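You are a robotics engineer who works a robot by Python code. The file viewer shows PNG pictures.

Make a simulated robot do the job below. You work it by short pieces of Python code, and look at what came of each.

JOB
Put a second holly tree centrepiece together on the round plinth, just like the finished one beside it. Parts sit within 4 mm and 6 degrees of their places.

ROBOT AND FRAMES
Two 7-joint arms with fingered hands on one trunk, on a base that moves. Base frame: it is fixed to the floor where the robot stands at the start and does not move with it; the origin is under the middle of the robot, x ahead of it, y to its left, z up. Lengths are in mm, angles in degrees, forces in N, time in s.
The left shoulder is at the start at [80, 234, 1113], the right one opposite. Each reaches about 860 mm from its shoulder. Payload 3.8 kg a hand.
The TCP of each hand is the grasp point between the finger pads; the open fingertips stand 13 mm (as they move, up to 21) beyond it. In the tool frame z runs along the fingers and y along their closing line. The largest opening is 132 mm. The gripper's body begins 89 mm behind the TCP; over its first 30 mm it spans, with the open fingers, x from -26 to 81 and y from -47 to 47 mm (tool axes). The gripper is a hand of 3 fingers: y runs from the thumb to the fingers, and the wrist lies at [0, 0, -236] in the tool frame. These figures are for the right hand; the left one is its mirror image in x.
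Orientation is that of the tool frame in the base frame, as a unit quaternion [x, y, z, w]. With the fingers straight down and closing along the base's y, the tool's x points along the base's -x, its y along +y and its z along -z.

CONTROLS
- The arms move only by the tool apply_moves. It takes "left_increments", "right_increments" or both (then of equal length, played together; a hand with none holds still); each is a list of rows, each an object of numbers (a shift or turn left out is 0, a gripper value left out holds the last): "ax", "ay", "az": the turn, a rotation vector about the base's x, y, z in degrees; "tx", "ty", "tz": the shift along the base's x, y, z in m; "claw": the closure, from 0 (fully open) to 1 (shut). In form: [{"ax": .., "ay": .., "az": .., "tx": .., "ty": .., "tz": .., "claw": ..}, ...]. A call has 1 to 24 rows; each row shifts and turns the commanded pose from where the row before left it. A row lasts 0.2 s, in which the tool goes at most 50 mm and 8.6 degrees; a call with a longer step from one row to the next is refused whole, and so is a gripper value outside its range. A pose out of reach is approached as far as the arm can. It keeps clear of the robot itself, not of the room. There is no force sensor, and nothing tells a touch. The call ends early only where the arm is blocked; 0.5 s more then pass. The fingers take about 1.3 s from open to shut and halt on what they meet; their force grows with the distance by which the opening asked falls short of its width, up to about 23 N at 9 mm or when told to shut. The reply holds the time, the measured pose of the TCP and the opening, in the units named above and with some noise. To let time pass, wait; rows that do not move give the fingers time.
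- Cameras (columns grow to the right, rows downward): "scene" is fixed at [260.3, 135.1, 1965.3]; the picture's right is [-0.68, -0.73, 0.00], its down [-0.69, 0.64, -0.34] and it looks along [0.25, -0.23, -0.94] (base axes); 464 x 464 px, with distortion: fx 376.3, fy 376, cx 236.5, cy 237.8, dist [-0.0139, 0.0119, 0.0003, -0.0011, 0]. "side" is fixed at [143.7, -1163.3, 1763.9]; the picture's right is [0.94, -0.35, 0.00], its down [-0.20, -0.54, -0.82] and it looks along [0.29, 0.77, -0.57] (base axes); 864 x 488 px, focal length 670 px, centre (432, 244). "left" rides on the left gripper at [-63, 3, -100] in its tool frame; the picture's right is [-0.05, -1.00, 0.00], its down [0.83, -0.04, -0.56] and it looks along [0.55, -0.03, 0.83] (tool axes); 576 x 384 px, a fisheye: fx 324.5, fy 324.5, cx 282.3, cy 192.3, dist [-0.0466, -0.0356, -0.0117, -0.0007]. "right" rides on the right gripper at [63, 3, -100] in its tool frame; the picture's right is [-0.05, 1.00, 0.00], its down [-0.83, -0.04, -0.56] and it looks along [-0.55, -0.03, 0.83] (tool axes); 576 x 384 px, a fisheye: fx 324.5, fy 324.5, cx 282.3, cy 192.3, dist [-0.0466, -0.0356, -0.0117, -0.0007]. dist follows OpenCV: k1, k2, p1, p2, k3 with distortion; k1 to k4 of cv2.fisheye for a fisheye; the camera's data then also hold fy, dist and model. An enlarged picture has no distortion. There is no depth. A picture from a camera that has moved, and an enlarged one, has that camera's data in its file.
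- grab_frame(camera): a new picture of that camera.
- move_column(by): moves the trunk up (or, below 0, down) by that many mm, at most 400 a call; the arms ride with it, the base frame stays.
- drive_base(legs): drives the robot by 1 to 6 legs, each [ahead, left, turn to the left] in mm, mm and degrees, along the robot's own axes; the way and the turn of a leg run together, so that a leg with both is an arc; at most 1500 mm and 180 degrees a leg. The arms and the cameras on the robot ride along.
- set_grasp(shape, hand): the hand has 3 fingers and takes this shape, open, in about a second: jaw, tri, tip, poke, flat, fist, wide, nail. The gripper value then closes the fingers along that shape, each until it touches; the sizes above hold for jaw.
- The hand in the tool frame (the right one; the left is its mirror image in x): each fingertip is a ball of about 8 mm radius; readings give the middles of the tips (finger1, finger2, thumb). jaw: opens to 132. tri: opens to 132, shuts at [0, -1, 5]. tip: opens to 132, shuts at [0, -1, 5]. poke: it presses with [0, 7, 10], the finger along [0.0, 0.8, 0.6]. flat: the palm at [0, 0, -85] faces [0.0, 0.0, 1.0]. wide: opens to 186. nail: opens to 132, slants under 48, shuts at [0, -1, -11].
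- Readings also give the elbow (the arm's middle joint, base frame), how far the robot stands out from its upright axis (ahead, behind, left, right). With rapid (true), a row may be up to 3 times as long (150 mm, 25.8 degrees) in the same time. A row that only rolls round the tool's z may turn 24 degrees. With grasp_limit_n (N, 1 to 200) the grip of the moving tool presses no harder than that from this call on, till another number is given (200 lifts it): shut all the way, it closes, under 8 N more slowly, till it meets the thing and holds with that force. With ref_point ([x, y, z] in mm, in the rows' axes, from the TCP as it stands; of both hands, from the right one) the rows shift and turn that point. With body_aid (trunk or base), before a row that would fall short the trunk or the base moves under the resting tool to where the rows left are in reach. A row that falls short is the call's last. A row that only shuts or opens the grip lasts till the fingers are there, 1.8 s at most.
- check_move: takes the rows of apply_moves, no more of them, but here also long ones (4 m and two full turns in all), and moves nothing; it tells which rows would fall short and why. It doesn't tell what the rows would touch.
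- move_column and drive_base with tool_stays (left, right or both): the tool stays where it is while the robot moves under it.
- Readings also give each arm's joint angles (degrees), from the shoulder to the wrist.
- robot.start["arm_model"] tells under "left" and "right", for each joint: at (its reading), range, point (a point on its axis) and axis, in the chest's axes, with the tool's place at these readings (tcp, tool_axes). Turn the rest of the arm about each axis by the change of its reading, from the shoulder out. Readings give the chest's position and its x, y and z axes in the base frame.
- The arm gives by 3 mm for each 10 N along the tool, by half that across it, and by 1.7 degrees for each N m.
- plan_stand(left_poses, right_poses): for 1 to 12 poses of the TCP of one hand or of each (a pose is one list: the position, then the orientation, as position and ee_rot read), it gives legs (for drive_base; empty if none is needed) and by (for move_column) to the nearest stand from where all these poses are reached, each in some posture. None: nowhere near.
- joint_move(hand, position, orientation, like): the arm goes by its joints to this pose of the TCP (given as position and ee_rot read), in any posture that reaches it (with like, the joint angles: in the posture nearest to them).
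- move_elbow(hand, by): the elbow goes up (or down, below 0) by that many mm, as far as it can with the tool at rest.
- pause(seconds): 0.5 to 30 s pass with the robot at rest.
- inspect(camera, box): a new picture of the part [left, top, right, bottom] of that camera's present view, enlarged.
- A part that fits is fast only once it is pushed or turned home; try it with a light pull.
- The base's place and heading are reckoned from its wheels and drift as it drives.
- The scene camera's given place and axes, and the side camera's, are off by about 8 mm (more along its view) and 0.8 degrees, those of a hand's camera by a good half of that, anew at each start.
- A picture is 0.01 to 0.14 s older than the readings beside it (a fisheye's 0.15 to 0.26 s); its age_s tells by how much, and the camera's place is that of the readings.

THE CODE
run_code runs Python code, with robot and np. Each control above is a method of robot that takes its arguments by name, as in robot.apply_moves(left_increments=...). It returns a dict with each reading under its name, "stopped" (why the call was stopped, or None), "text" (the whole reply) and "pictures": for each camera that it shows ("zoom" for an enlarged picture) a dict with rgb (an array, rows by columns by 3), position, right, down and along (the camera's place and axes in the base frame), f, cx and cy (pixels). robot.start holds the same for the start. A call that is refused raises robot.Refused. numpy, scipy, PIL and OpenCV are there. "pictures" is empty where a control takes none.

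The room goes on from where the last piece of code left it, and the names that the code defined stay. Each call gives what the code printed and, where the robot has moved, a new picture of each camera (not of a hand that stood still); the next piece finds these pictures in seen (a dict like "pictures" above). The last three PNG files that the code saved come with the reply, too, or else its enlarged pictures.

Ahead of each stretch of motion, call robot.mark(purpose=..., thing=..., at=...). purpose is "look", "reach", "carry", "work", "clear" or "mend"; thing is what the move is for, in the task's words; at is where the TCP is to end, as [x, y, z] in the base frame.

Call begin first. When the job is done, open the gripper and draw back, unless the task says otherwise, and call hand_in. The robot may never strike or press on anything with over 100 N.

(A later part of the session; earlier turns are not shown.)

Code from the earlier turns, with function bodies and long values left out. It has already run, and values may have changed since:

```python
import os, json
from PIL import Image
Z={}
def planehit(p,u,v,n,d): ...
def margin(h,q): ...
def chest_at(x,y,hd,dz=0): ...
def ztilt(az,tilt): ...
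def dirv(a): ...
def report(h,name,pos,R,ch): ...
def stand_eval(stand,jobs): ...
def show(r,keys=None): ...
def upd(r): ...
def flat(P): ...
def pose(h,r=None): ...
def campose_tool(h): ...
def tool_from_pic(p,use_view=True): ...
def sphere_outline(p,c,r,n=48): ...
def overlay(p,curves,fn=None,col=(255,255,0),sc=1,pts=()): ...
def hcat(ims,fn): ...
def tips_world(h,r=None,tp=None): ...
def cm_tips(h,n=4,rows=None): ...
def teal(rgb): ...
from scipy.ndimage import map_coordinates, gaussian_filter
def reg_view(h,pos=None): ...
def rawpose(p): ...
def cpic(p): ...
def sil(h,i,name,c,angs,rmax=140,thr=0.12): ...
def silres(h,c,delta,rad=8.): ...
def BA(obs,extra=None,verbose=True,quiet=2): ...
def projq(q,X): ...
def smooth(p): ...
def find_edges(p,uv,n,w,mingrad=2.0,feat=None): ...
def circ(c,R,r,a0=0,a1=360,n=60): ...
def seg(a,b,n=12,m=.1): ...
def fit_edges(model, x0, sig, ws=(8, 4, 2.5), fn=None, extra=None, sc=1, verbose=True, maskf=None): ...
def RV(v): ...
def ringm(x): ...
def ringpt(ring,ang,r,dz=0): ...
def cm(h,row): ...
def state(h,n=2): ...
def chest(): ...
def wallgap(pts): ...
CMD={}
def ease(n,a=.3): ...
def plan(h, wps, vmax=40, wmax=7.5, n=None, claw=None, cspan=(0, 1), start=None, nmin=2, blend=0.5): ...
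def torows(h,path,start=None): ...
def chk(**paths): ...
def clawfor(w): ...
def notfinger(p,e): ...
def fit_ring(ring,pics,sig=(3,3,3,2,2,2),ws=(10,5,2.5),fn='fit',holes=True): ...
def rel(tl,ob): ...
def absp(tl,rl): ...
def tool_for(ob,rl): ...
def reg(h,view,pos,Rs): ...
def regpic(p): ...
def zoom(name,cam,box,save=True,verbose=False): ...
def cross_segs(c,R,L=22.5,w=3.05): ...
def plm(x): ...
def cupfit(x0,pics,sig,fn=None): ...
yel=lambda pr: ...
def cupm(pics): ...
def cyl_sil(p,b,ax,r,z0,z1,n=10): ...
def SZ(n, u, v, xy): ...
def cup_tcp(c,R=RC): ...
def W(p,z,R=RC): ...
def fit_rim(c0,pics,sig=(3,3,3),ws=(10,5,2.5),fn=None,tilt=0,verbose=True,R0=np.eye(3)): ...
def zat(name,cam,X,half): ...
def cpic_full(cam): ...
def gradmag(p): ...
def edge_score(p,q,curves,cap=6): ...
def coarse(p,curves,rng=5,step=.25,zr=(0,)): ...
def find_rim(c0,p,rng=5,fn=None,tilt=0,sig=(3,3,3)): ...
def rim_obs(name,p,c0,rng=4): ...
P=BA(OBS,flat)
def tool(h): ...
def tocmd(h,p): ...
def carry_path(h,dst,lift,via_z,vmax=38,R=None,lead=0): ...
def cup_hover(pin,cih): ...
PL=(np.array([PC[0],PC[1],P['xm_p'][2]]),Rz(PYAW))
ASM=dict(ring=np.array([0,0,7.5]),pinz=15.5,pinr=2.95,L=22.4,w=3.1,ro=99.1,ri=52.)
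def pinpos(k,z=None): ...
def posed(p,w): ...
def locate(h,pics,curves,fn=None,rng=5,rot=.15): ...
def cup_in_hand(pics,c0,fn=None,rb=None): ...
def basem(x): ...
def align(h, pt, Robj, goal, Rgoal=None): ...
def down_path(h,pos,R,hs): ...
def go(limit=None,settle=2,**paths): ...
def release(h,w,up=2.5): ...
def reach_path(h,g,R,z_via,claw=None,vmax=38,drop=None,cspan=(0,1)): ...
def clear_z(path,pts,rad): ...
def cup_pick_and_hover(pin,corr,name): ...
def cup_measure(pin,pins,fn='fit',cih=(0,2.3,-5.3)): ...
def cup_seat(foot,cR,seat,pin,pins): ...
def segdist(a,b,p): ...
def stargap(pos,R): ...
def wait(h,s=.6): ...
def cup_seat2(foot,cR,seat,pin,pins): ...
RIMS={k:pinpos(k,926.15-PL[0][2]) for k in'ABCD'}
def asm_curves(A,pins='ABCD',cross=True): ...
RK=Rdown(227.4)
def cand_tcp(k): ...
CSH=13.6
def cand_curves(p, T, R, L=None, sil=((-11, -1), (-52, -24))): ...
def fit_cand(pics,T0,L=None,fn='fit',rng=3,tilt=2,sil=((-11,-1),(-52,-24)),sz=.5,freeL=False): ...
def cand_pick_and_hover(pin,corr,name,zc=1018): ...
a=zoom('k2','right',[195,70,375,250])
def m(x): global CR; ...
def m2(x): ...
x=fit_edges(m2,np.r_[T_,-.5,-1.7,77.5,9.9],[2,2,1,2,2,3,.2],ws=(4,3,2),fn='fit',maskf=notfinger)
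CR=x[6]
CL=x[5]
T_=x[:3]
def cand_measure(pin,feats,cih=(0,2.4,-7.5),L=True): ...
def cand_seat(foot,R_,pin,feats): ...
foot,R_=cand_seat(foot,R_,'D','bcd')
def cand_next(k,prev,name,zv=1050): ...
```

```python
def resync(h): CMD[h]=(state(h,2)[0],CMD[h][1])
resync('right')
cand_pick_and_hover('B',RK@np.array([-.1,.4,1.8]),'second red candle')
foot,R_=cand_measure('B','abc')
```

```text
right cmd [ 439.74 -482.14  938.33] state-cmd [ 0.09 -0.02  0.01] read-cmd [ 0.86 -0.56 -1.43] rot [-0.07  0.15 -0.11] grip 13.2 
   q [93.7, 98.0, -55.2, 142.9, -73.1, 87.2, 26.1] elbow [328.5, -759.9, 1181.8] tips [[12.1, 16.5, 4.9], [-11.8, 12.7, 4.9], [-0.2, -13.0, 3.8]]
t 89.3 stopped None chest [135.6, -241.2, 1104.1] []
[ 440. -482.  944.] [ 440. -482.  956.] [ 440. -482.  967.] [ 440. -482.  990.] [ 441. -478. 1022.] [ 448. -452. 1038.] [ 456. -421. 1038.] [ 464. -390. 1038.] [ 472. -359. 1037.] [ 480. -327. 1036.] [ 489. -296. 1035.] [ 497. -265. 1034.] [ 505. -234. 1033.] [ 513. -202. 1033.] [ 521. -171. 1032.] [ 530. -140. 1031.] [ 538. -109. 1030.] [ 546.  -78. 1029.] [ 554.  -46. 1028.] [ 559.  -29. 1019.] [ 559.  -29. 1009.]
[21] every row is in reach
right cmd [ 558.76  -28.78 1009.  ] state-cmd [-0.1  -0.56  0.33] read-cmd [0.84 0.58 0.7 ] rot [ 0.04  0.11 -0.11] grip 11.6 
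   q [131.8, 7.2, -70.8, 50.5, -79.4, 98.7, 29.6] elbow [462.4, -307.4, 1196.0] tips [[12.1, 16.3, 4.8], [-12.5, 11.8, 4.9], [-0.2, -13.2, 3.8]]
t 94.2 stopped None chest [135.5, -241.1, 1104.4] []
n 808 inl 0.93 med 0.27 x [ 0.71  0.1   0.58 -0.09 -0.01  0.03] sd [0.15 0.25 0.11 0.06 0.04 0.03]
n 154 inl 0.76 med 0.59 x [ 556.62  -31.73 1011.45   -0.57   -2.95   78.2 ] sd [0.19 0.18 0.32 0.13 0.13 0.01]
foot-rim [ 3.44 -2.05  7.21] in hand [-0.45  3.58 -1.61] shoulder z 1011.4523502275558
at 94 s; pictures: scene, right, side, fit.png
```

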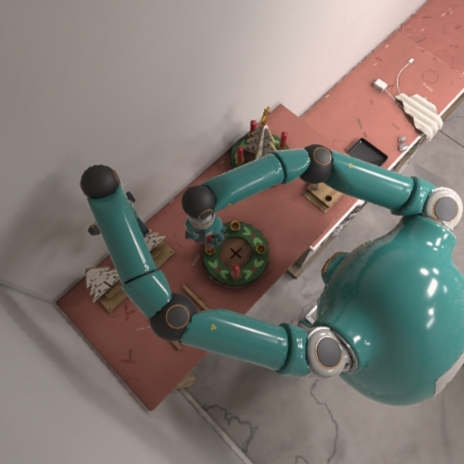

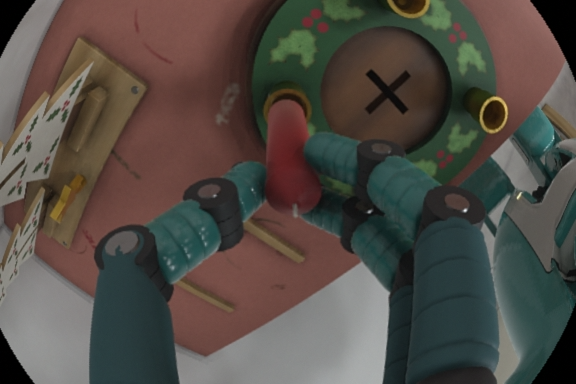

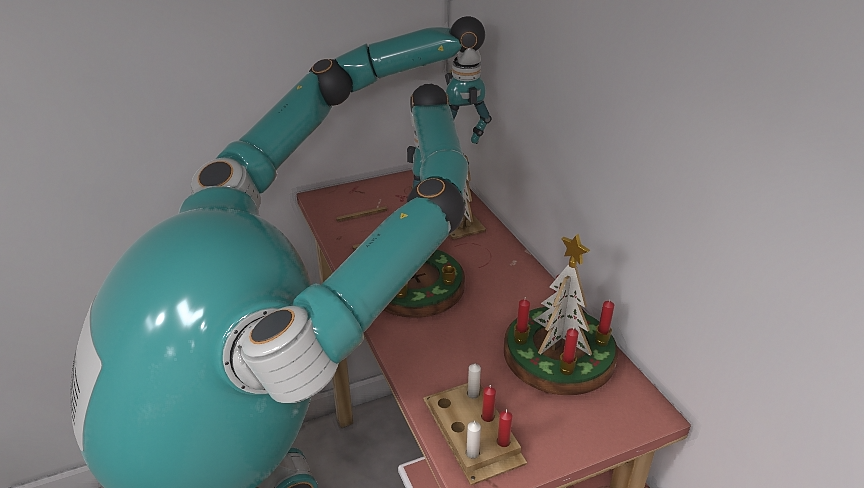

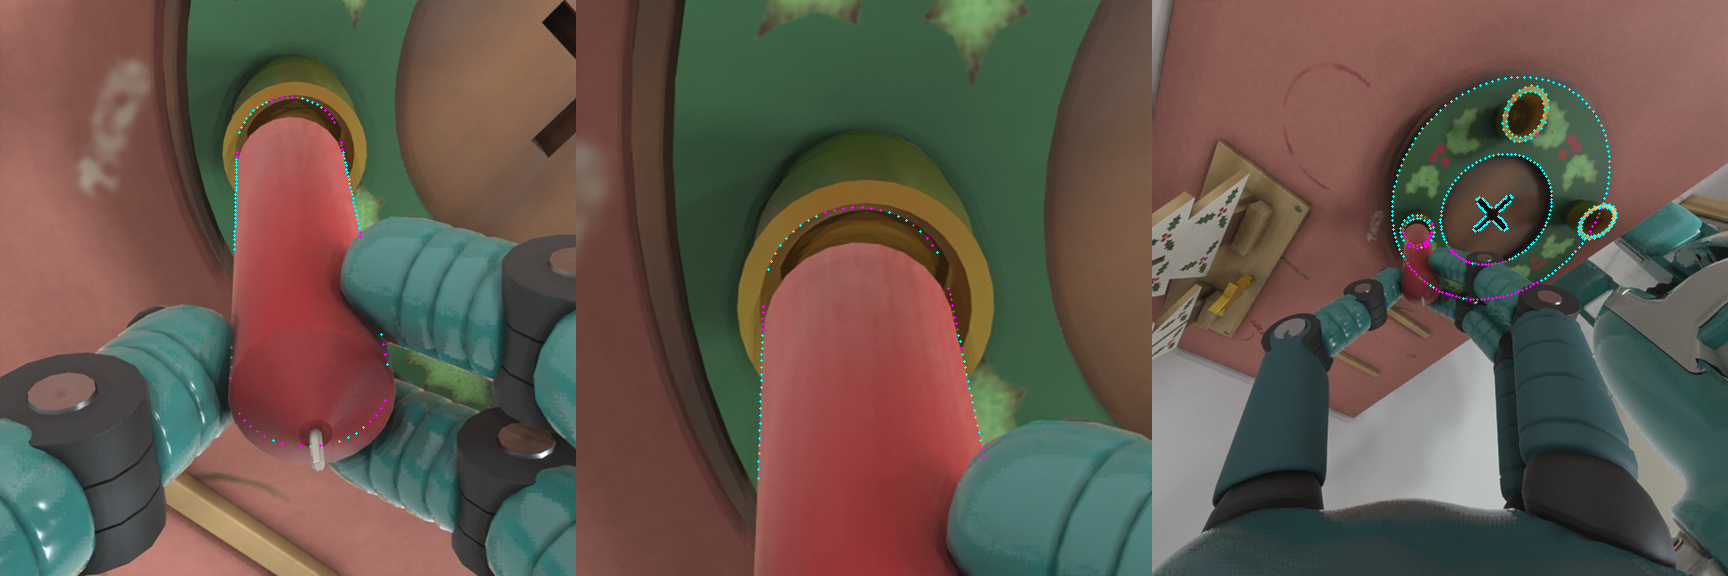

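```python
def redpic(p):
    a=gaussian_filter(p['rgb'].astype(float),(.7,.7,0)); R,G,B=a[...,0],a[...,1],a[...,2]
    f=(R-G)/(R+G+10)+(B-G)/(B+G+20); q={k:v for k,v in p.items() if not k.startswith('_')}
    g=np.clip((f+.15)/.7,0,1)**2*255; notfinger(p,np.zeros((1,2))); q['_m']=p['_m']
    q['rgb']=np.repeat(g[...,None],3,2).astype(np.uint8); return q
def fit_cand(pics,T0,L=None,fn='fit',rng=3,tilt=2,sil=((-11,-1),(-52,-24)),sz=.5,freeL=False):
    pics=[redpic(p) for p in pics]; p=pics[0]; x0=np.r_[T0,0,0,L or 0]
    cv=cand_curves(p,T0,np.eye(3),L,sil); d=coarse(p,[c[1:] for c in cv[:3]],rng); x0[:3]+=d
    if L:
        e=coarse(p,[c[1:] for c in cv[3:]],7,.5)-d; x0[3:5]=np.degrees([e[1]/L,-e[0]/L])
    def m(x): return [c for p in pics for c in cand_curves(p,x[:3],RV([x[3],x[4],0]),x[5] if L else None,sil)]
    x=fit_edges(m,x0,[2,2,sz,tilt,tilt,3 if freeL else .01],ws=(8,5,3,2),fn=fn,maskf=notfinger)
    return x[:3],RV([x[3],x[4],0]),x[5]
foot,R_=cand_measure('B','abc',cih=(1,3,-7))
```

```text
n 810 inl 0.93 med 0.26 x [ 0.73  0.13  0.58 -0.1  -0.01  0.02] sd [0.15 0.25 0.11 0.06 0.04 0.03]
n 155 inl 0.88 med 0.29 x [ 558.38  -33.59 1017.75    1.61   -0.58   78.2 ] sd [0.15 0.15 0.25 0.09 0.1  0.01]
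foot-rim [ 1.97 -0.93 13.43] in hand [ 2.09  3.79 -7.91] shoulder z 1017.7487129620064
at 94 s; pictures: fit.png
```

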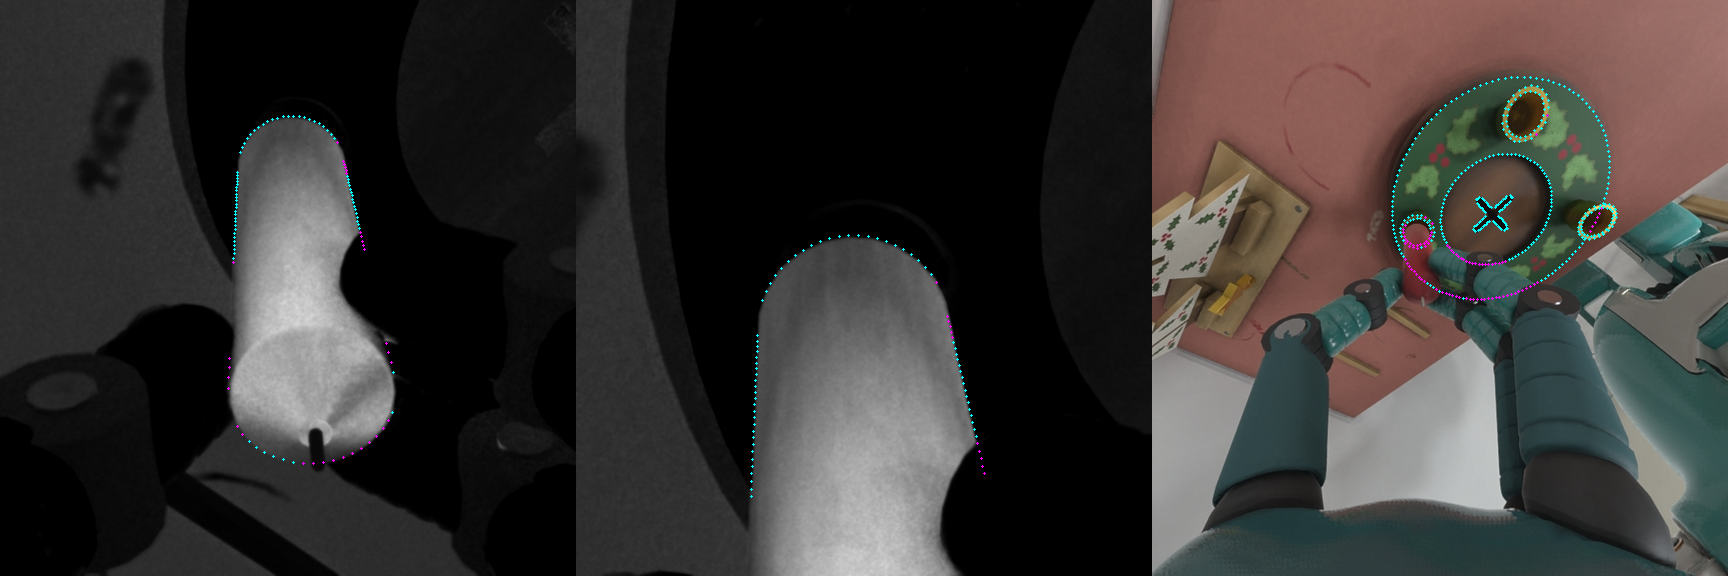

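```python
foot,R_=cand_seat(foot,R_,'B','abc')
```

```text
right cmd [557.5  -25.88 975.28] state-cmd [ 0.16 -0.62  0.39] read-cmd [-1.    0.08  1.12] rot [ 0.31  0.17 -0.11] grip 11.8 
   q [129.4, 5.2, -72.6, 49.9, -80.4, 97.3, 29.7] elbow [465.9, -300.8, 1177.4] tips [[12.0, 16.1, 3.6], [-12.0, 12.2, 5.4], [-0.3, -13.4, 3.8]]
t 96.9 stopped None chest [135.4, -241.2, 1104.4] []
n 761 inl 0.93 med 0.26 x [-0.11  0.08  1.46 -0.1  -0.02  0.01] sd [0.12 0.18 0.1  0.06 0.04 0.03]
n 64 inl 0.94 med 0.36 x [555.5  -29.57 983.78  -1.46  -2.03   0.  ] sd [0.47 0.33 0.59 0.46 0.65 0.01]
foot-rim [  1.07  -1.1  -20.5 ] in hand [ 0.53  3.76 -6.63] shoulder z 983.7790240725503
at 97 s; pictures: scene, right, side, fit.png
```

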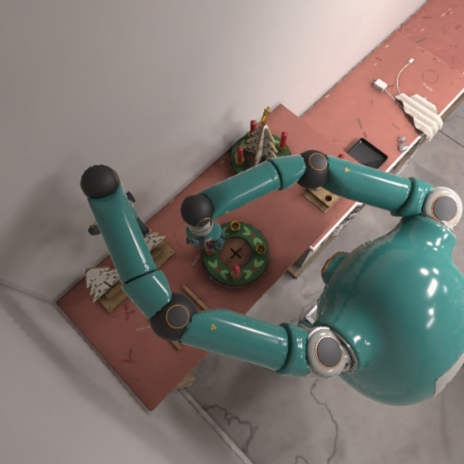

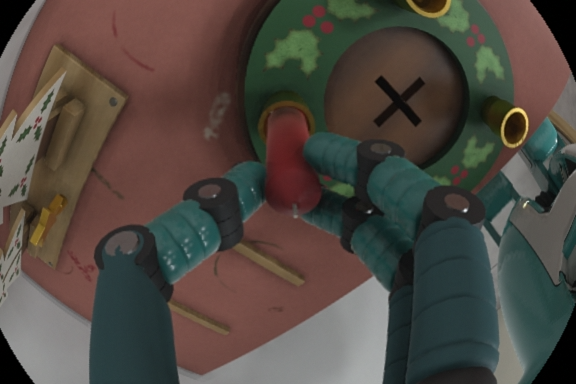

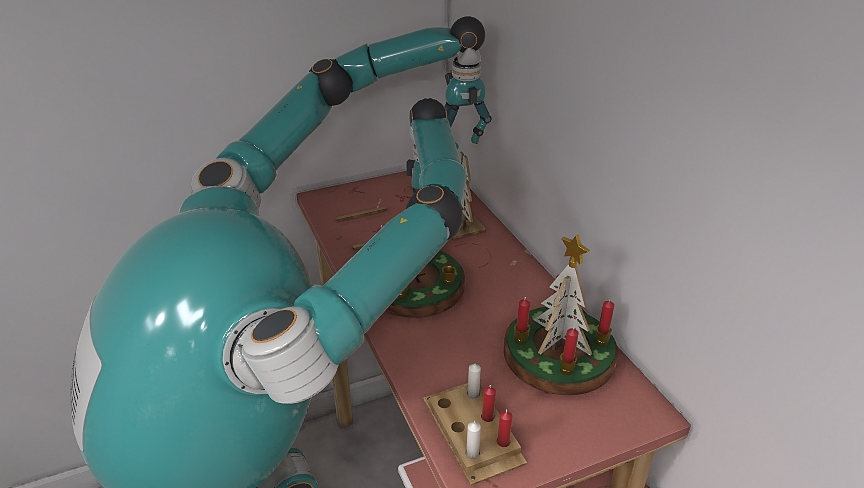

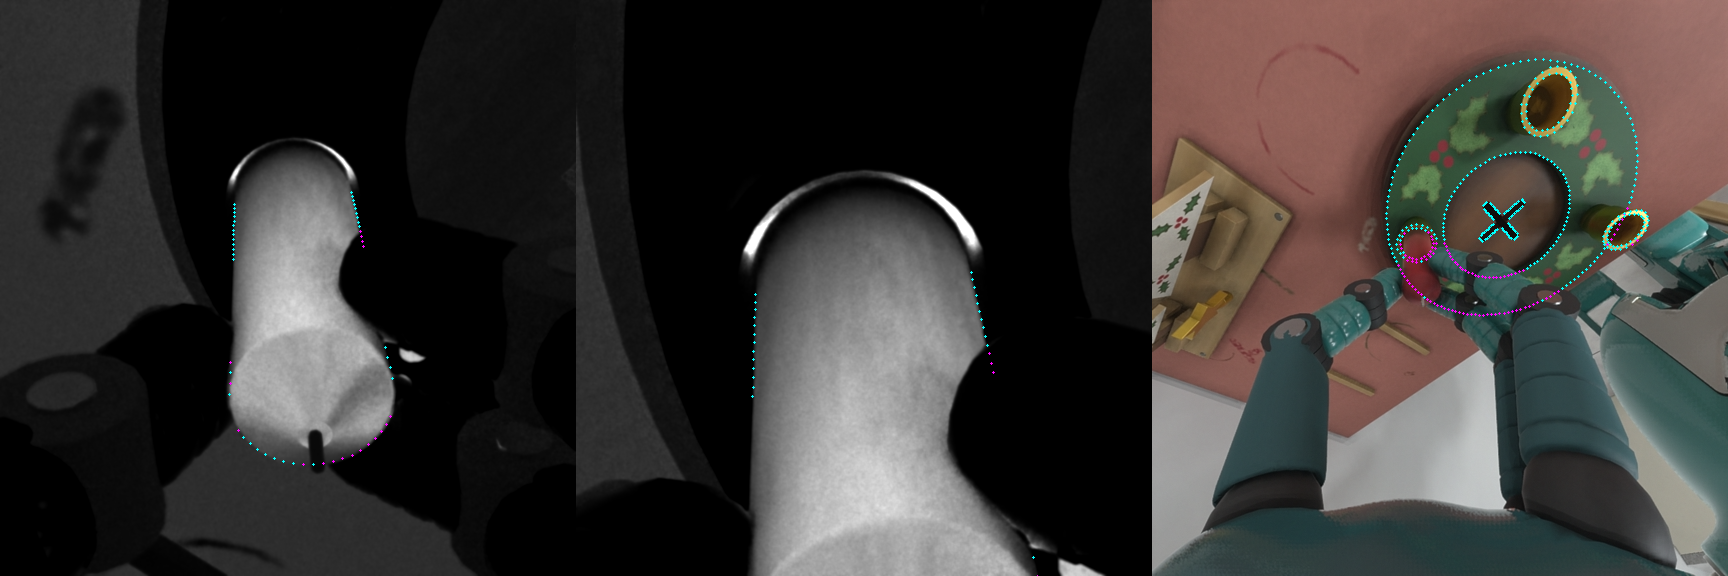

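```python
ih=cand_next('R5','second red candle','third red candle')
d=ih-[.1,2.4,5]; assert np.linalg.norm(d[:2])<3.5
cand_pick_and_hover('A',RK@d,'third red candle')
foot,R_=cand_measure('A','ac')
```

```text
right cmd [557.5  -25.88 976.78] state-cmd [-0.34 -0.29  0.22] read-cmd [ 0.1  -0.12  1.02] rot [ 0.31  0.17 -0.11] grip 36.7 
   q [129.5, 5.3, -72.6, 49.8, -80.3, 97.4, 29.7] elbow [465.9, -300.8, 1177.4] tips [[12.1, 25.8, 5.2], [-11.9, 26.3, 5.1], [0.1, -27.0, 3.8]]
t 98.2 stopped None chest [135.5, -241.2, 1104.4] []
[558. -26. 985.] [ 558.  -26. 1001.] [ 558.  -26. 1013.] [ 557.  -28. 1039.] [ 553.  -61. 1048.] [ 547.  -98. 1045.] [ 542. -134. 1043.] [ 537. -170. 1040.] [ 532. -207. 1038.] [ 527. -243. 1036.] [ 522. -279. 1033.] [ 517. -316. 1031.] [ 512. -352. 1028.] [ 507. -388. 1026.] [ 502. -425. 1024.] [ 497. -461. 1020.] [ 494. -481.  991.] [ 494. -481.  965.] [ 494. -481.  953.] [ 494. -481.  944.] [ 494. -481.  939.]
[21] every row is in reach
right cmd [ 494.01 -480.81  939.2 ] state-cmd [-0.35 -0.85  0.3 ] read-cmd [-0.31 -1.09  0.5 ] rot [-0.04 -0.11 -0.07] grip 37.0 
   q [100.5, 93.2, -64.0, 132.5, -75.6, 88.2, 20.6] elbow [358.1, -746.4, 1177.5] tips [[11.4, 25.9, 5.0], [-11.9, 25.7, 5.0], [-0.6, -26.9, 4.0]]
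t 102.9 stopped None chest [135.6, -241.3, 1101.9] []
n 68 inl 0.93 med 0.31 x [ 492.71 -481.67  944.46   -1.46   -1.46    0.  ] sd [0.23 0.24 0.35 0.51 0.48 0.01]
at the pads [-0.28  0.68  7.03]
right cmd [ 494.9  -479.29  937.17] state-cmd [-0.4  -1.05  0.33] read-cmd [-0.3  -2.01  1.53] rot [-0.04 -0.11 -0.07] grip 12.3 
   q [100.5, 92.8, -64.0, 132.6, -75.8, 88.1, 21.0] elbow [355.2, -745.0, 1177.6] tips [[12.2, 16.2, 5.0], [-12.4, 11.6, 5.0], [-0.7, -14.1, 4.0]]
t 104.6 stopped None chest [135.7, -241.3, 1101.9] []
[ 495. -479.  943.] [ 495. -479.  955.] [ 495. -479.  966.] [ 495. -479.  990.] [ 496. -474. 1022.] [ 501. -447. 1038.] [ 508. -414. 1038.] [ 514. -382. 1037.] [ 521. -349. 1035.] [ 527. -317. 1034.] [ 534. -284. 1033.] [ 540. -251. 1032.] [ 547. -219. 1031.] [ 553. -186. 1030.] [ 560. -153. 1029.] [ 563. -135. 1020.] [ 563. -135. 1009.]
[17] every row is in reach
right cmd [ 563.31 -134.75 1009.  ] state-cmd [-0.31 -1.09  0.67] read-cmd [ 0.39 -1.35  0.2 ] rot [-0.04 -0.11 -0.07] grip 12.3 
   q [126.3, 28.4, -70.5, 79.7, -77.2, 98.2, 37.0] elbow [505.2, -427.0, 1195.4] tips [[12.2, 15.5, 5.2], [-12.4, 10.9, 5.1], [-0.1, -12.6, 3.2]]
t 108.7 stopped None chest [135.7, -241.3, 1101.9] []
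n 419 inl 0.84 med 0.29 x [ 1.22 -0.06  0.17 -0.04 -0.04  0.06] sd [0.24 0.23 0.22 0.08 0.08 0.08]
n 160 inl 0.94 med 0.37 x [ 564.55 -140.82 1019.17    2.66   -0.52   78.2 ] sd [0.15 0.15 0.25 0.09 0.09 0.01]
foot-rim [ 3.5  -0.74 14.91] in hand [ 3.49  3.34 -9.39] shoulder z 1019.1670485410281
at 109 s; pictures: scene, right, side, fit.png
```

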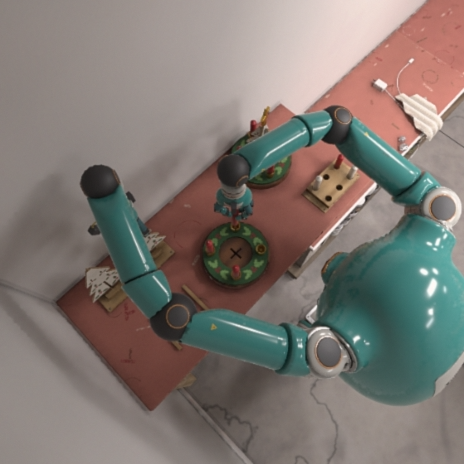

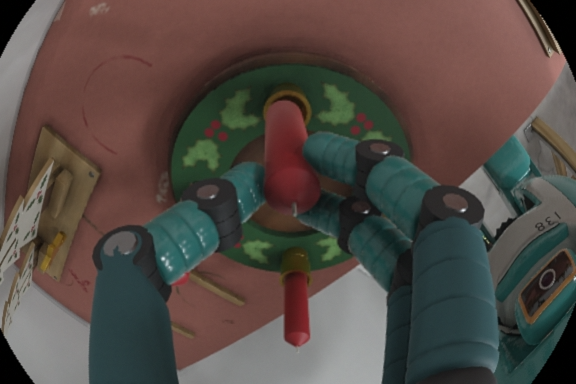

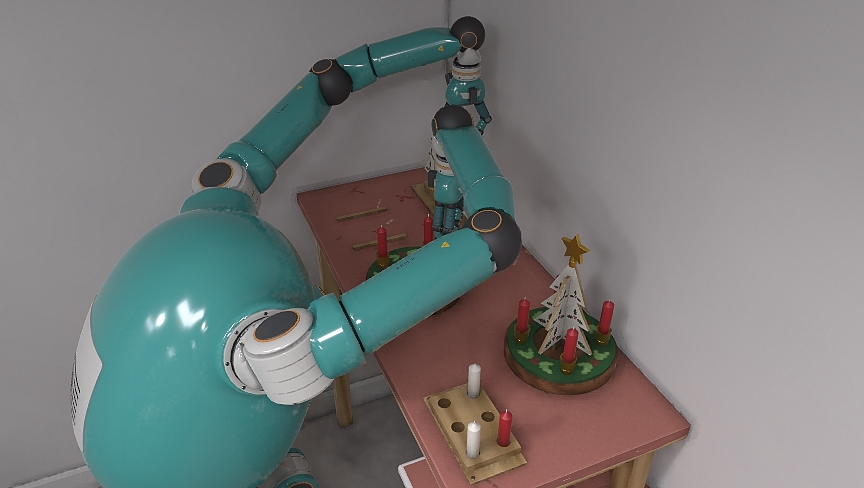

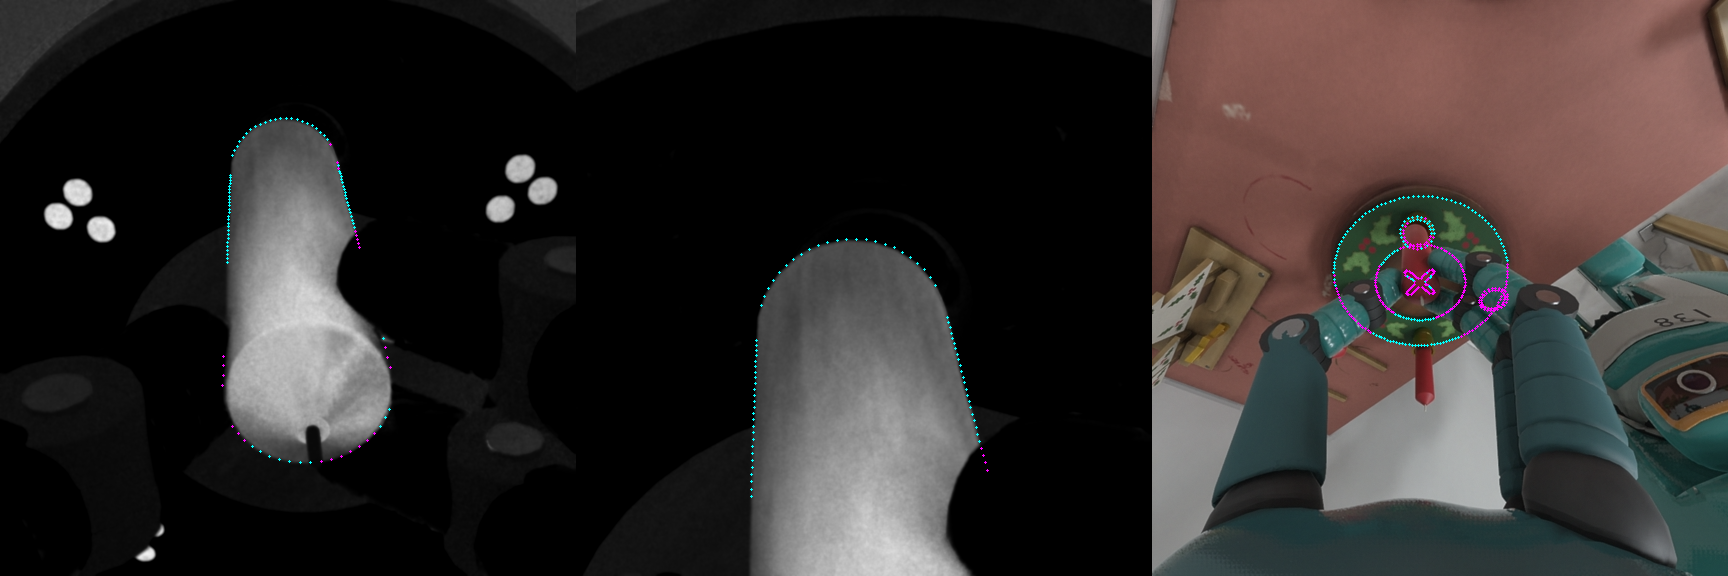

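```python
def cand_measure(pin,feats,cih=(0,2.4,-7.5),L=True):
    a=zoom('k2','right',[195,70,375,250],save=False); b=zoom('k2_pl','right',[60,0,520,384],save=False); c2=zat('k2_pl2','right',PL[0]+[0,0,5],120); c_=zat('k2_c','right',RIMS[pin],50)
    locate('right',[b,c_,c2],asm_curves(ASM,feats),fn='fit2',rng=3)
    T0=absp(tool('right'),(np.array(cih),np.eye(3)))[0]
    T_,R_,_=fit_cand([a,c_],T0,L=CL if L else None,tilt=3,sil=((-8,-1),(-75 if L else -56,-36)),fn='fit1',sz=.05)
    hcat([Image.fromarray(a['rgb']),Image.open('fit1.png').crop((0,0,576,576)),Image.open('fit2.png').crop((576,0,1152,576))],'fit'); os.remove('fit1.png'); os.remove('fit2.png')
    foot=T_-R_[:,2]*CL; print('foot-rim',foot-RIMS[pin],'in hand',rel(tool('right'),(T_,R_))[0],'shoulder z',T_[2]); return foot,R_
foot,R_=cand_measure('A','ac',cih=(2,3,-7.5))
assert np.linalg.norm((foot-RIMS['A'])[:2]-[3.1,-.4])<1
foot,R_=cand_seat(foot,R_,'A','ac')
```

```text
n 418 inl 0.83 med 0.3 x [ 1.2  -0.01  0.23 -0.06 -0.05  0.04] sd [0.24 0.27 0.23 0.1  0.09 0.08]
n 160 inl 0.93 med 0.38 x [ 564.55 -140.79 1019.22    2.64   -0.51   78.2 ] sd [0.16 0.15 0.26 0.09 0.1  0.01]
foot-rim [ 3.5  -0.75 14.96] in hand [ 3.51  3.33 -9.4 ] shoulder z 1019.220118399692
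right cmd [ 560.42 -130.84  973.72] state-cmd [-0.25 -1.33  0.61] read-cmd [ 0.38 -0.36  2.28] rot [ 0.23 -0.07 -0.11] grip 11.7 
   q [124.4, 26.0, -72.9, 79.6, -78.8, 97.2, 37.9] elbow [508.4, -416.2, 1179.8] tips [[11.8, 15.2, 3.7], [-12.1, 10.0, 4.9], [-0.5, -12.9, 3.4]]
t 111.0 stopped None chest [135.5, -241.4, 1102.0] []
n 439 inl 0.8 med 0.3 x [-0.05 -0.06  2.46 -0.01 -0.1  -0.03] sd [0.17 0.14 0.23 0.05 0.07 0.06]
n 64 inl 0.88 med 0.51 x [ 560.48 -136.03  986.3    -0.8    -1.05    0.  ] sd [0.1  0.09 0.03 0.17 0.19 0.01]
foot-rim [  0.17  -0.68 -18.02] in hand [ 2.95  3.   -9.43] shoulder z 986.3042759550978
at 111 s; pictures: scene, right, side, fit.png
```

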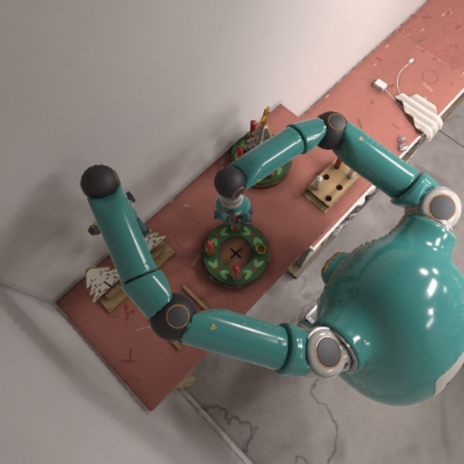

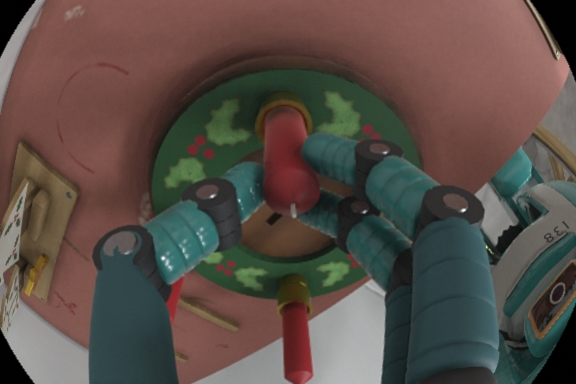

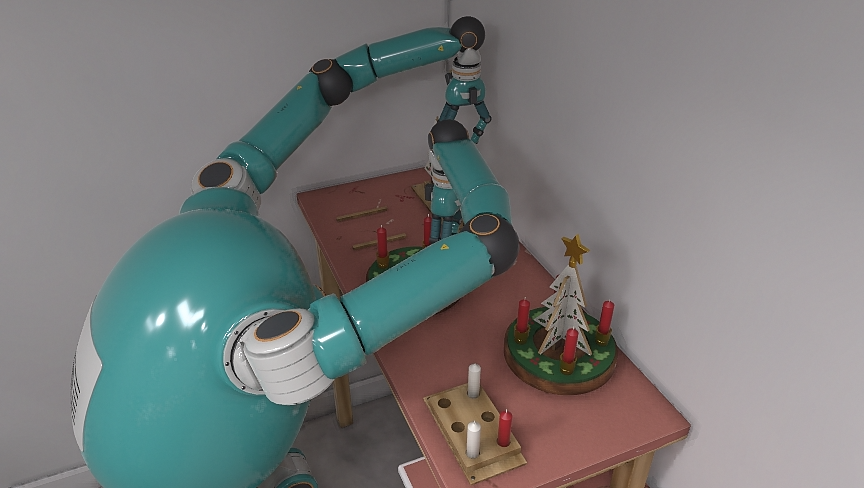

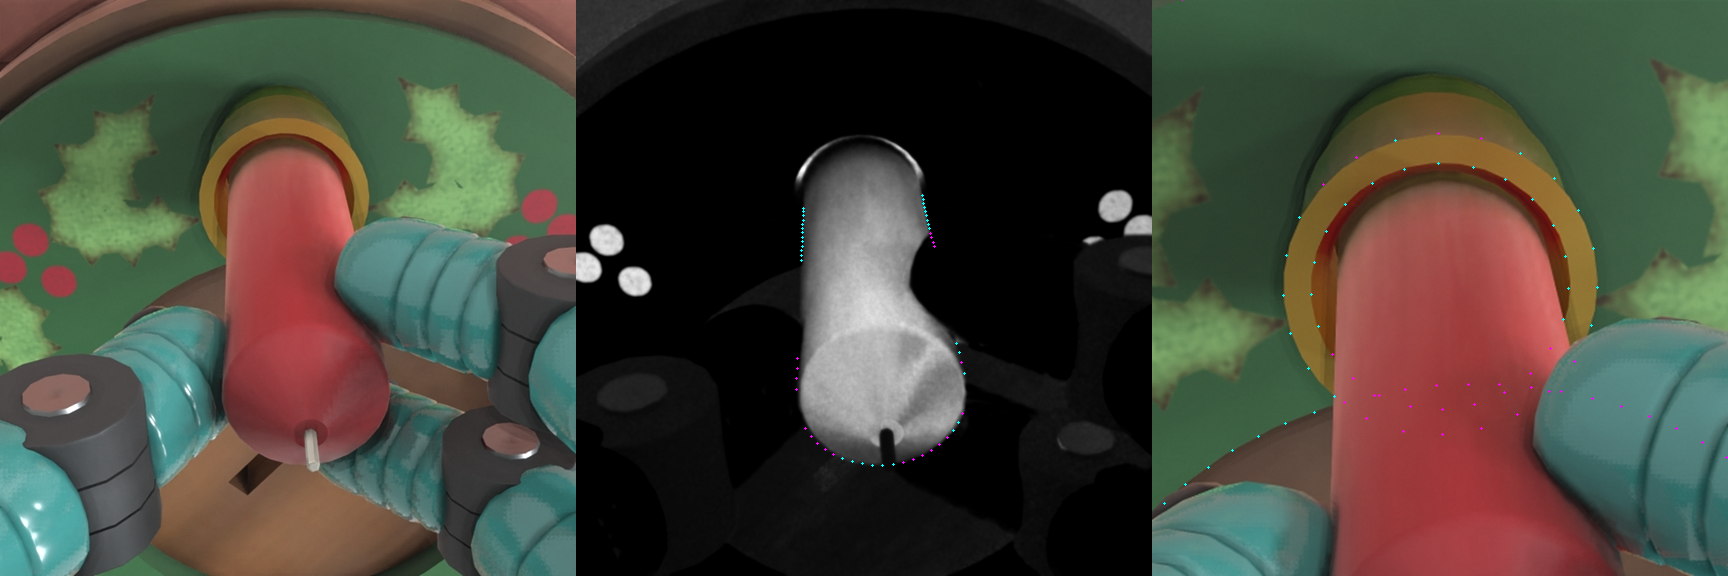

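```python
ih=cand_next('R6','third red candle','fourth red candle')
d=ih-[0,2.4,5]; d[2]=1.5; assert np.linalg.norm(d[:2])<3.5
cand_pick_and_hover('C',RK@d,'fourth red candle',zc=1032)
foot,R_=cand_measure('C','c')
```

```text
right cmd [ 560.42 -130.84  975.22] state-cmd [-0.25 -1.33  0.61] read-cmd [ 0.28 -0.36  0.68] rot [ 0.23 -0.07 -0.  ] grip 36.9 
   q [124.4, 26.0, -72.9, 79.5, -78.8, 97.3, 37.9] elbow [508.4, -416.2, 1179.8] tips [[12.0, 27.3, 4.6], [-12.1, 26.2, 5.0], [0.0, -25.6, 4.4]]
t 112.4 stopped None chest [135.7, -241.3, 1101.9] []
[ 560. -131.  983.] [ 560. -131.  999.] [ 560. -131. 1011.] [ 560. -133. 1036.] [ 555. -163. 1048.] [ 550. -199. 1045.] [ 544. -234. 1042.] [ 538. -270. 1040.] [ 533. -305. 1037.] [ 527. -341. 1034.] [ 522. -376. 1032.] [ 516. -411. 1029.] [ 510. -447. 1027.] [ 505. -482. 1024.] [ 499. -517. 1019.] [ 496. -535.  991.] [ 496. -536.  965.] [ 496. -536.  953.] [ 496. -536.  944.] [ 496. -536.  939.]
[20] every row is in reach
right cmd [ 496.33 -535.59  939.2 ] state-cmd [-0.16 -1.07  1.05] read-cmd [-0.63 -0.51  1.  ] rot [-0.17  0.19 -0.11] grip 37.2 
   q [100.3, 103.1, -67.6, 130.5, -74.4, 85.8, 8.6] elbow [305.4, -768.0, 1188.7] tips [[11.8, 27.0, 4.9], [-12.2, 26.0, 4.9], [-0.2, -27.3, 3.6]]
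t 116.8 stopped None chest [136.5, -241.4, 1100.1] []
n 68 inl 0.9 med 0.3 x [ 495.62 -537.22  945.57   -1.36   -1.34    0.  ] sd [0.25 0.27 0.38 0.51 0.48 0.01]
at the pads [0.38 0.77 6.68]
right cmd [ 497.71 -534.65  937.7 ] state-cmd [-0.38 -1.01  0.8 ] read-cmd [ 0.19 -2.15  0.9 ] rot [-0.17  0.19 -0.11] grip 13.8 
   q [100.2, 102.8, -67.6, 130.3, -74.6, 85.8, 8.6] elbow [307.5, -766.2, 1191.3] tips [[12.2, 14.4, 4.1], [-11.9, 13.4, 5.1], [-0.2, -13.7, 2.9]]
t 118.7 stopped None chest [136.5, -241.4, 1100.1] []
[ 498. -535.  944.] [ 498. -535.  956.] [ 498. -535.  966.] [ 498. -535.  990.] [ 497. -532. 1024.] [ 495. -512. 1048.] [ 492. -479. 1052.] [ 489. -446. 1051.] [ 485. -413. 1050.] [ 482. -380. 1049.] [ 478. -346. 1048.] [ 475. -313. 1047.] [ 472. -280. 1046.] [ 468. -247. 1045.] [ 465. -213. 1044.] [ 462. -180. 1043.] [ 458. -147. 1041.] [ 457. -139. 1020.] [ 457. -139. 1009.]
[19] every row is in reach
right cmd [ 457.34 -139.29 1009.  ] state-cmd [-0.17 -1.04  1.08] read-cmd [-1.24  0.69 -0.5 ] rot [-0.07  0.15 -0.11] grip 13.4 
   q [132.1, 31.4, -72.7, 100.8, -69.2, 91.5, 56.0] elbow [498.8, -434.1, 1228.4] tips [[12.6, 13.1, 4.6], [-12.2, 14.2, 4.6], [-0.5, -12.9, 3.6]]
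t 123.3 stopped None chest [136.5, -242.0, 1100.5] []
n 647 inl 0.92 med 0.17 x [-1.33  1.52 -0.12 -0.06 -0.01 -0.11] sd [0.2  0.26 0.18 0.07 0.06 0.07]
n 149 inl 0.97 med 0.26 x [ 453.78 -141.43 1017.42    2.04   -0.99   78.2 ] sd [0.08 0.08 0.02 0.07 0.07 0.01]
foot-rim [-0.65  2.34 13.13] in hand [ 0.19  3.39 -7.5 ] shoulder z 1017.4195820037487
at 123 s; pictures: scene, right, side, fit.png
```

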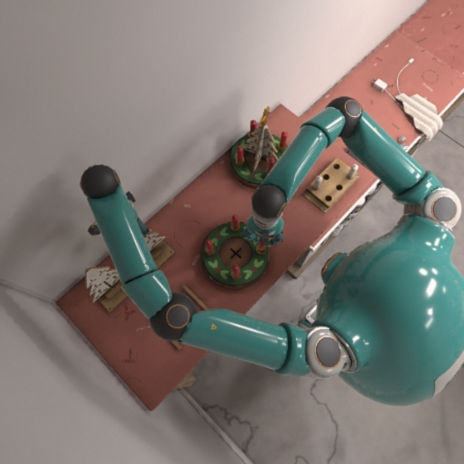

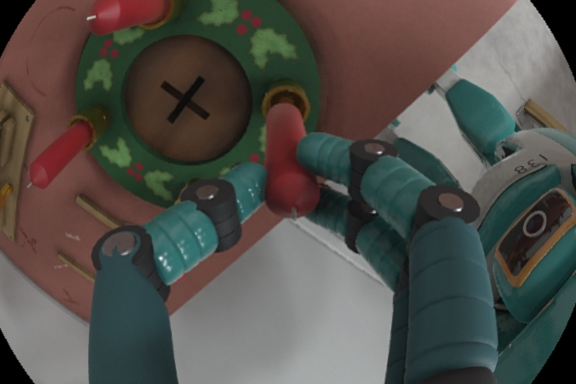

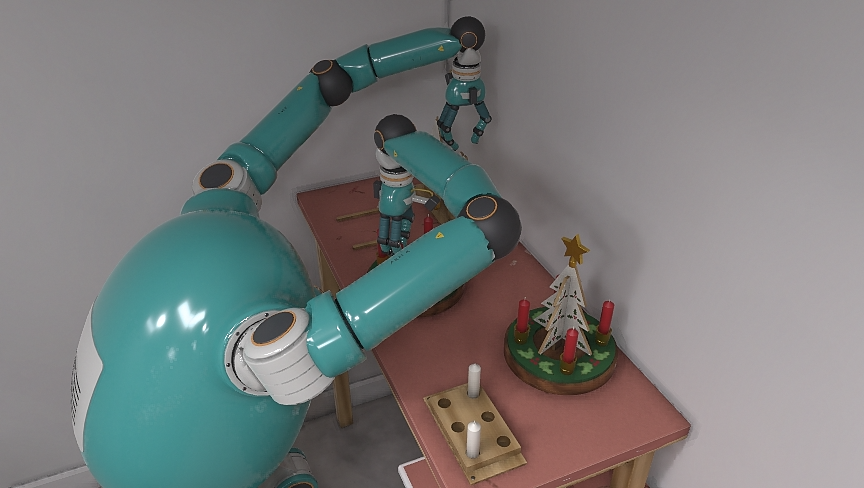

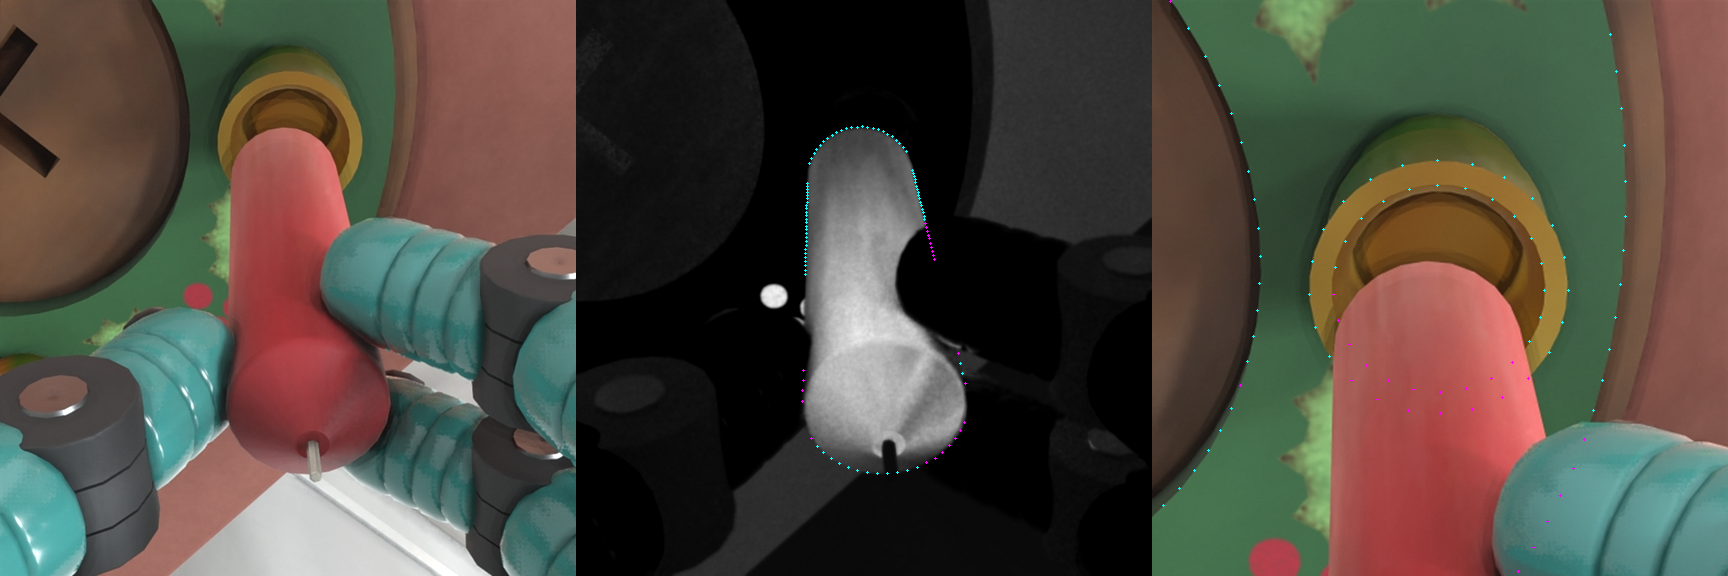

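```python
foot,R_=cand_seat(foot+[.2,-.3,0],R_,'C','c')
```

```text
right cmd [ 459.01 -138.81  975.6 ] state-cmd [-0.34 -1.02  1.15] read-cmd [-0.01  0.81  1.6 ] rot [ 0.14  0.12 -0.22] grip 13.5 
   q [129.5, 29.7, -75.2, 100.5, -71.3, 90.4, 55.8] elbow [502.4, -427.6, 1206.4] tips [[11.9, 12.9, 3.8], [-11.6, 14.1, 4.7], [0.1, -13.0, 2.8]]
t 125.6 stopped None chest [136.3, -242.0, 1100.5] []
n 602 inl 0.89 med 0.18 x [-0.72  0.31  1.05  0.   -0.04 -0.13] sd [0.24 0.18 0.13 0.05 0.07 0.07]
n 56 inl 0.7 med 0.54 x [ 457.56 -143.5   985.39   -1.2    -1.51    0.  ] sd [0.14 0.1  0.03 0.32 0.38 0.01]
foot-rim [  3.83  -4.16 -18.92] in hand [ 2.44  3.65 -7.47] shoulder z 985.3899013138453
at 126 s; pictures: scene, right, side, fit.png
```

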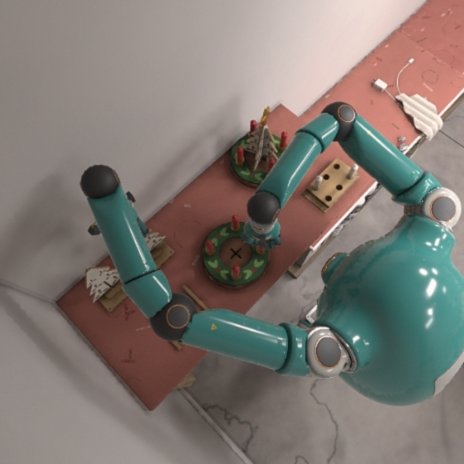

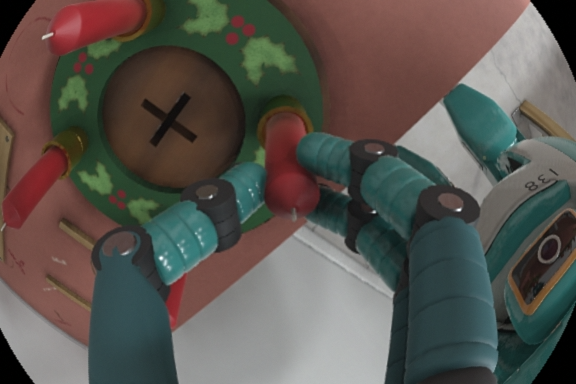

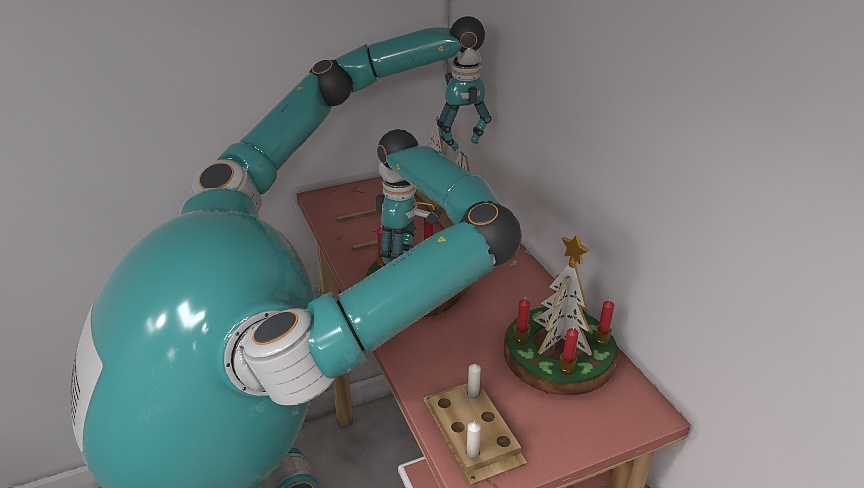

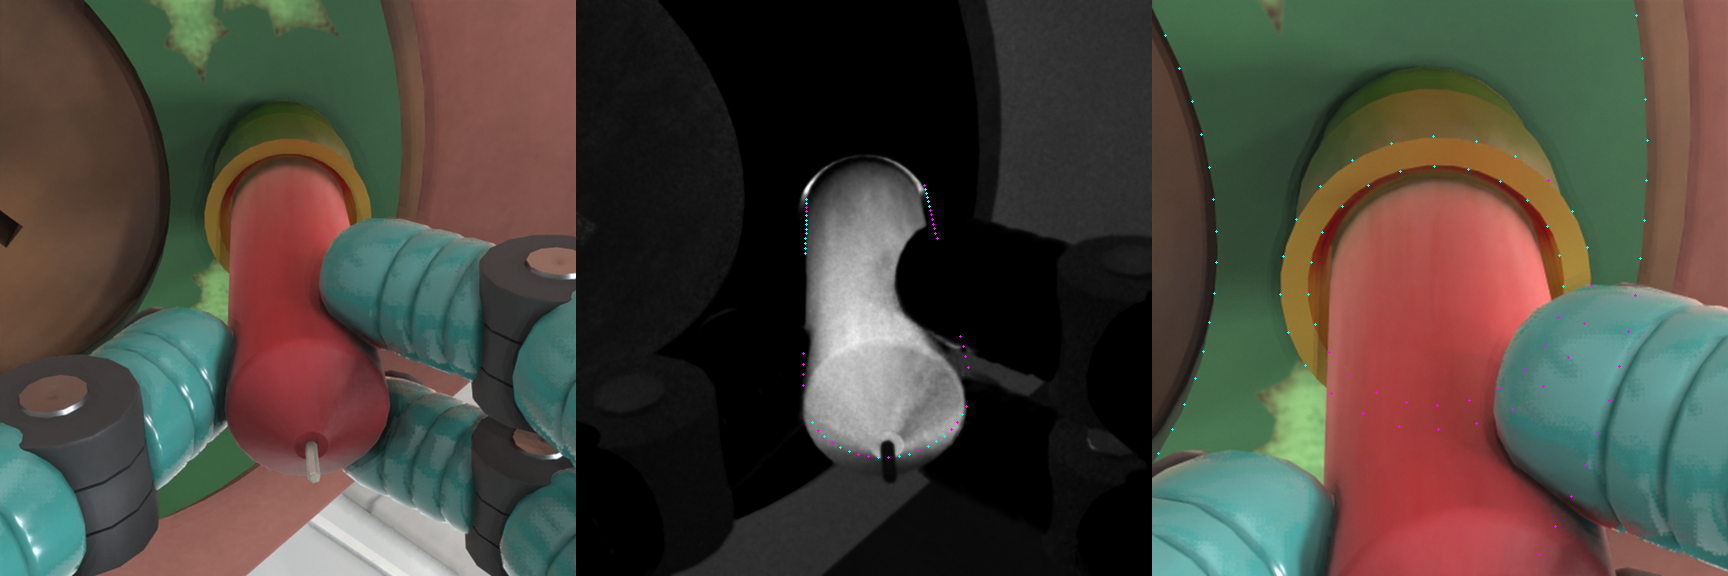

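```python
robot.mark(purpose='clear',thing='fourth red candle',at=[480,-590,1030])
p0,R0_=CMD['right']
path=release('right',36,up=1.5); p1=path[-1][0]
path+=[(p1+[0,0,z],R0_,None) for z in(8,24)]
path+=plan('right',[(np.r_[p1[:2],1052],R0_),([480,-590,1030],RK)],vmax=42,start=(path[-1][0],R0_))
r=chk(right=path); assert 'every row' in r['text']
go(right=path,settle=2)
zoom('s10','side',[343,210,487,320]); zoom('t10','scene',[192,205,280,293])
def plane_frame(a,b,c_):  # a: -y tip, b: +y tip, c_: top middle (front face)
    ex=(b-a)/np.linalg.norm(b-a); ez=c_-(a+b)/2; ez-=ex*(ez@ex); ez/=np.linalg.norm(ez); return (a+b)/2,np.array([ex,np.cross(ez,ex),ez]).T
FS=plane_frame(P['s1R'],P['s1L'],(P['sTLo']+P['sTRo'])/2); FT=plane_frame(P['t1R'],P['t1L'],(P['tTL']+P['tTR'])/2)
def inpl(F,n,u,v,off=0):
    X=planehit(n,u,v,F[1][:,1],F[1][:,1]@F[0]+off); return (F[1].T@(X-F[0])).round(1)
print(FS,FT)
for n in['s2L','s2R','s3L','s3R','sTLo','sTLi','sTRi','sTRo']: print(n,(FS[1].T@(P[n]-FS[0])).round(1),end='; ')
for n in['t2L','t2R','t3L','t3R','tTL','tTR','peg']: print(n,(FT[1].T@(P[n]-FT[0])).round(1),end='; ')
print('\ntall notches',[inpl(FT,'s_tr_hi',*uv) for uv in[(324,241),(280,194),(331,357),(268,284),(297,294),(302,301),(275,398)]])
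print('short',[inpl(FS,'s_tr_lo',*uv) for uv in[(420,225),(467,277),(467,315),(449,111),(456,117),(488,181),(413,97),(481,59)]])
print('scene short',[inpl(FS,'t_short',*uv) for uv in[(203,163),(214,153),(194,243)]],'tall',[inpl(FT,'t_tall',*uv) for uv in[(163,223),(172,214),(166,292),(258,207)]])
```

```text
[18] every row is in reach
right cmd [ 480. -590. 1030.] state-cmd [ 0.   -0.67  1.08] read-cmd [-1.7 -1.5  0. ] rot [ 0.04  0.11 -0.11] grip 36.9 
   q [107.4, 113.4, -61.4, 123.8, -63.2, 98.8, -3.4] elbow [248.4, -774.9, 1208.2] tips [[12.0, 25.5, 4.6], [-12.1, 25.9, 4.6], [-0.1, -27.4, 4.6]]
t 130.5 stopped None chest [136.6, -241.9, 1100.1] []
(array([684.28, 100.01, 906.36]), array([[-0.05, -1.  ,  0.03],
       [ 1.  , -0.05, -0.  ],
       [ 0.  ,  0.03,  1.  ]])) (array([678.  , 250.03, 906.06]), array([[-0.04, -1.  ,  0.03],
       [ 1.  , -0.04,  0.  ],
       [ 0.  ,  0.03,  1.  ]]))
s2L [53.  -0.1 48.4]; s2R [-52.1   0.1  49.1]; s3L [39.7 -0.  96.4]; s3R [-38.1   0.4  96.5]; sTLo [ 16.1  -0.1 143.1]; sTLi [  5.6   0.1 143.6]; sTRi [ -4.    0.2 143.8]; sTRo [-14.5   0.1 143.7]; t2L [52.2  0.6 49.2]; t2R [-52.3   0.3  48.8]; t3L [39.4  0.2 96. ]; t3R [-38.6   0.   96.1]; tTL [  7.6   0.1 163. ]; tTR [ -5.3  -0.1 163.3]; peg [  0.6  -2.  172.9]; 
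tall notches [array([-20.9,  -0. ,  94.7]), array([24.6, -0. , 94.9]), array([-32.6,  -0. ,  47. ]), array([33.8, -0. , 48.5]), array([ 3.7, -0. , 58.5]), array([-1.6, -0. , 57.8]), array([22.3, -0. , -0.8])]
short [array([23.1,  0. , -3.9]), array([-20.7,  -0. ,  -2.9]), array([-22.8,   0. , -19.4]), array([ 3.7,  0. , 59.4]), array([-2.6,  0. , 60.1]), array([-32.8,  -0. ,  48. ]), array([35.8, -0. , 48.5]), array([-20.3,   0. ,  95.2])]
scene short [array([ 3.9, -0. , 59.7]), array([-3.1,  0. , 59.7]), array([30.6, -0. , -1.8])] tall [array([ 2.8, -0. , 57.7]), array([-2.8, -0. , 58.4]), array([28.2, -0. , -1.6]), array([-29.5,  -0. ,  -0.7])]
at 131 s; pictures: scene, right, side, s10.png, t10.png
```

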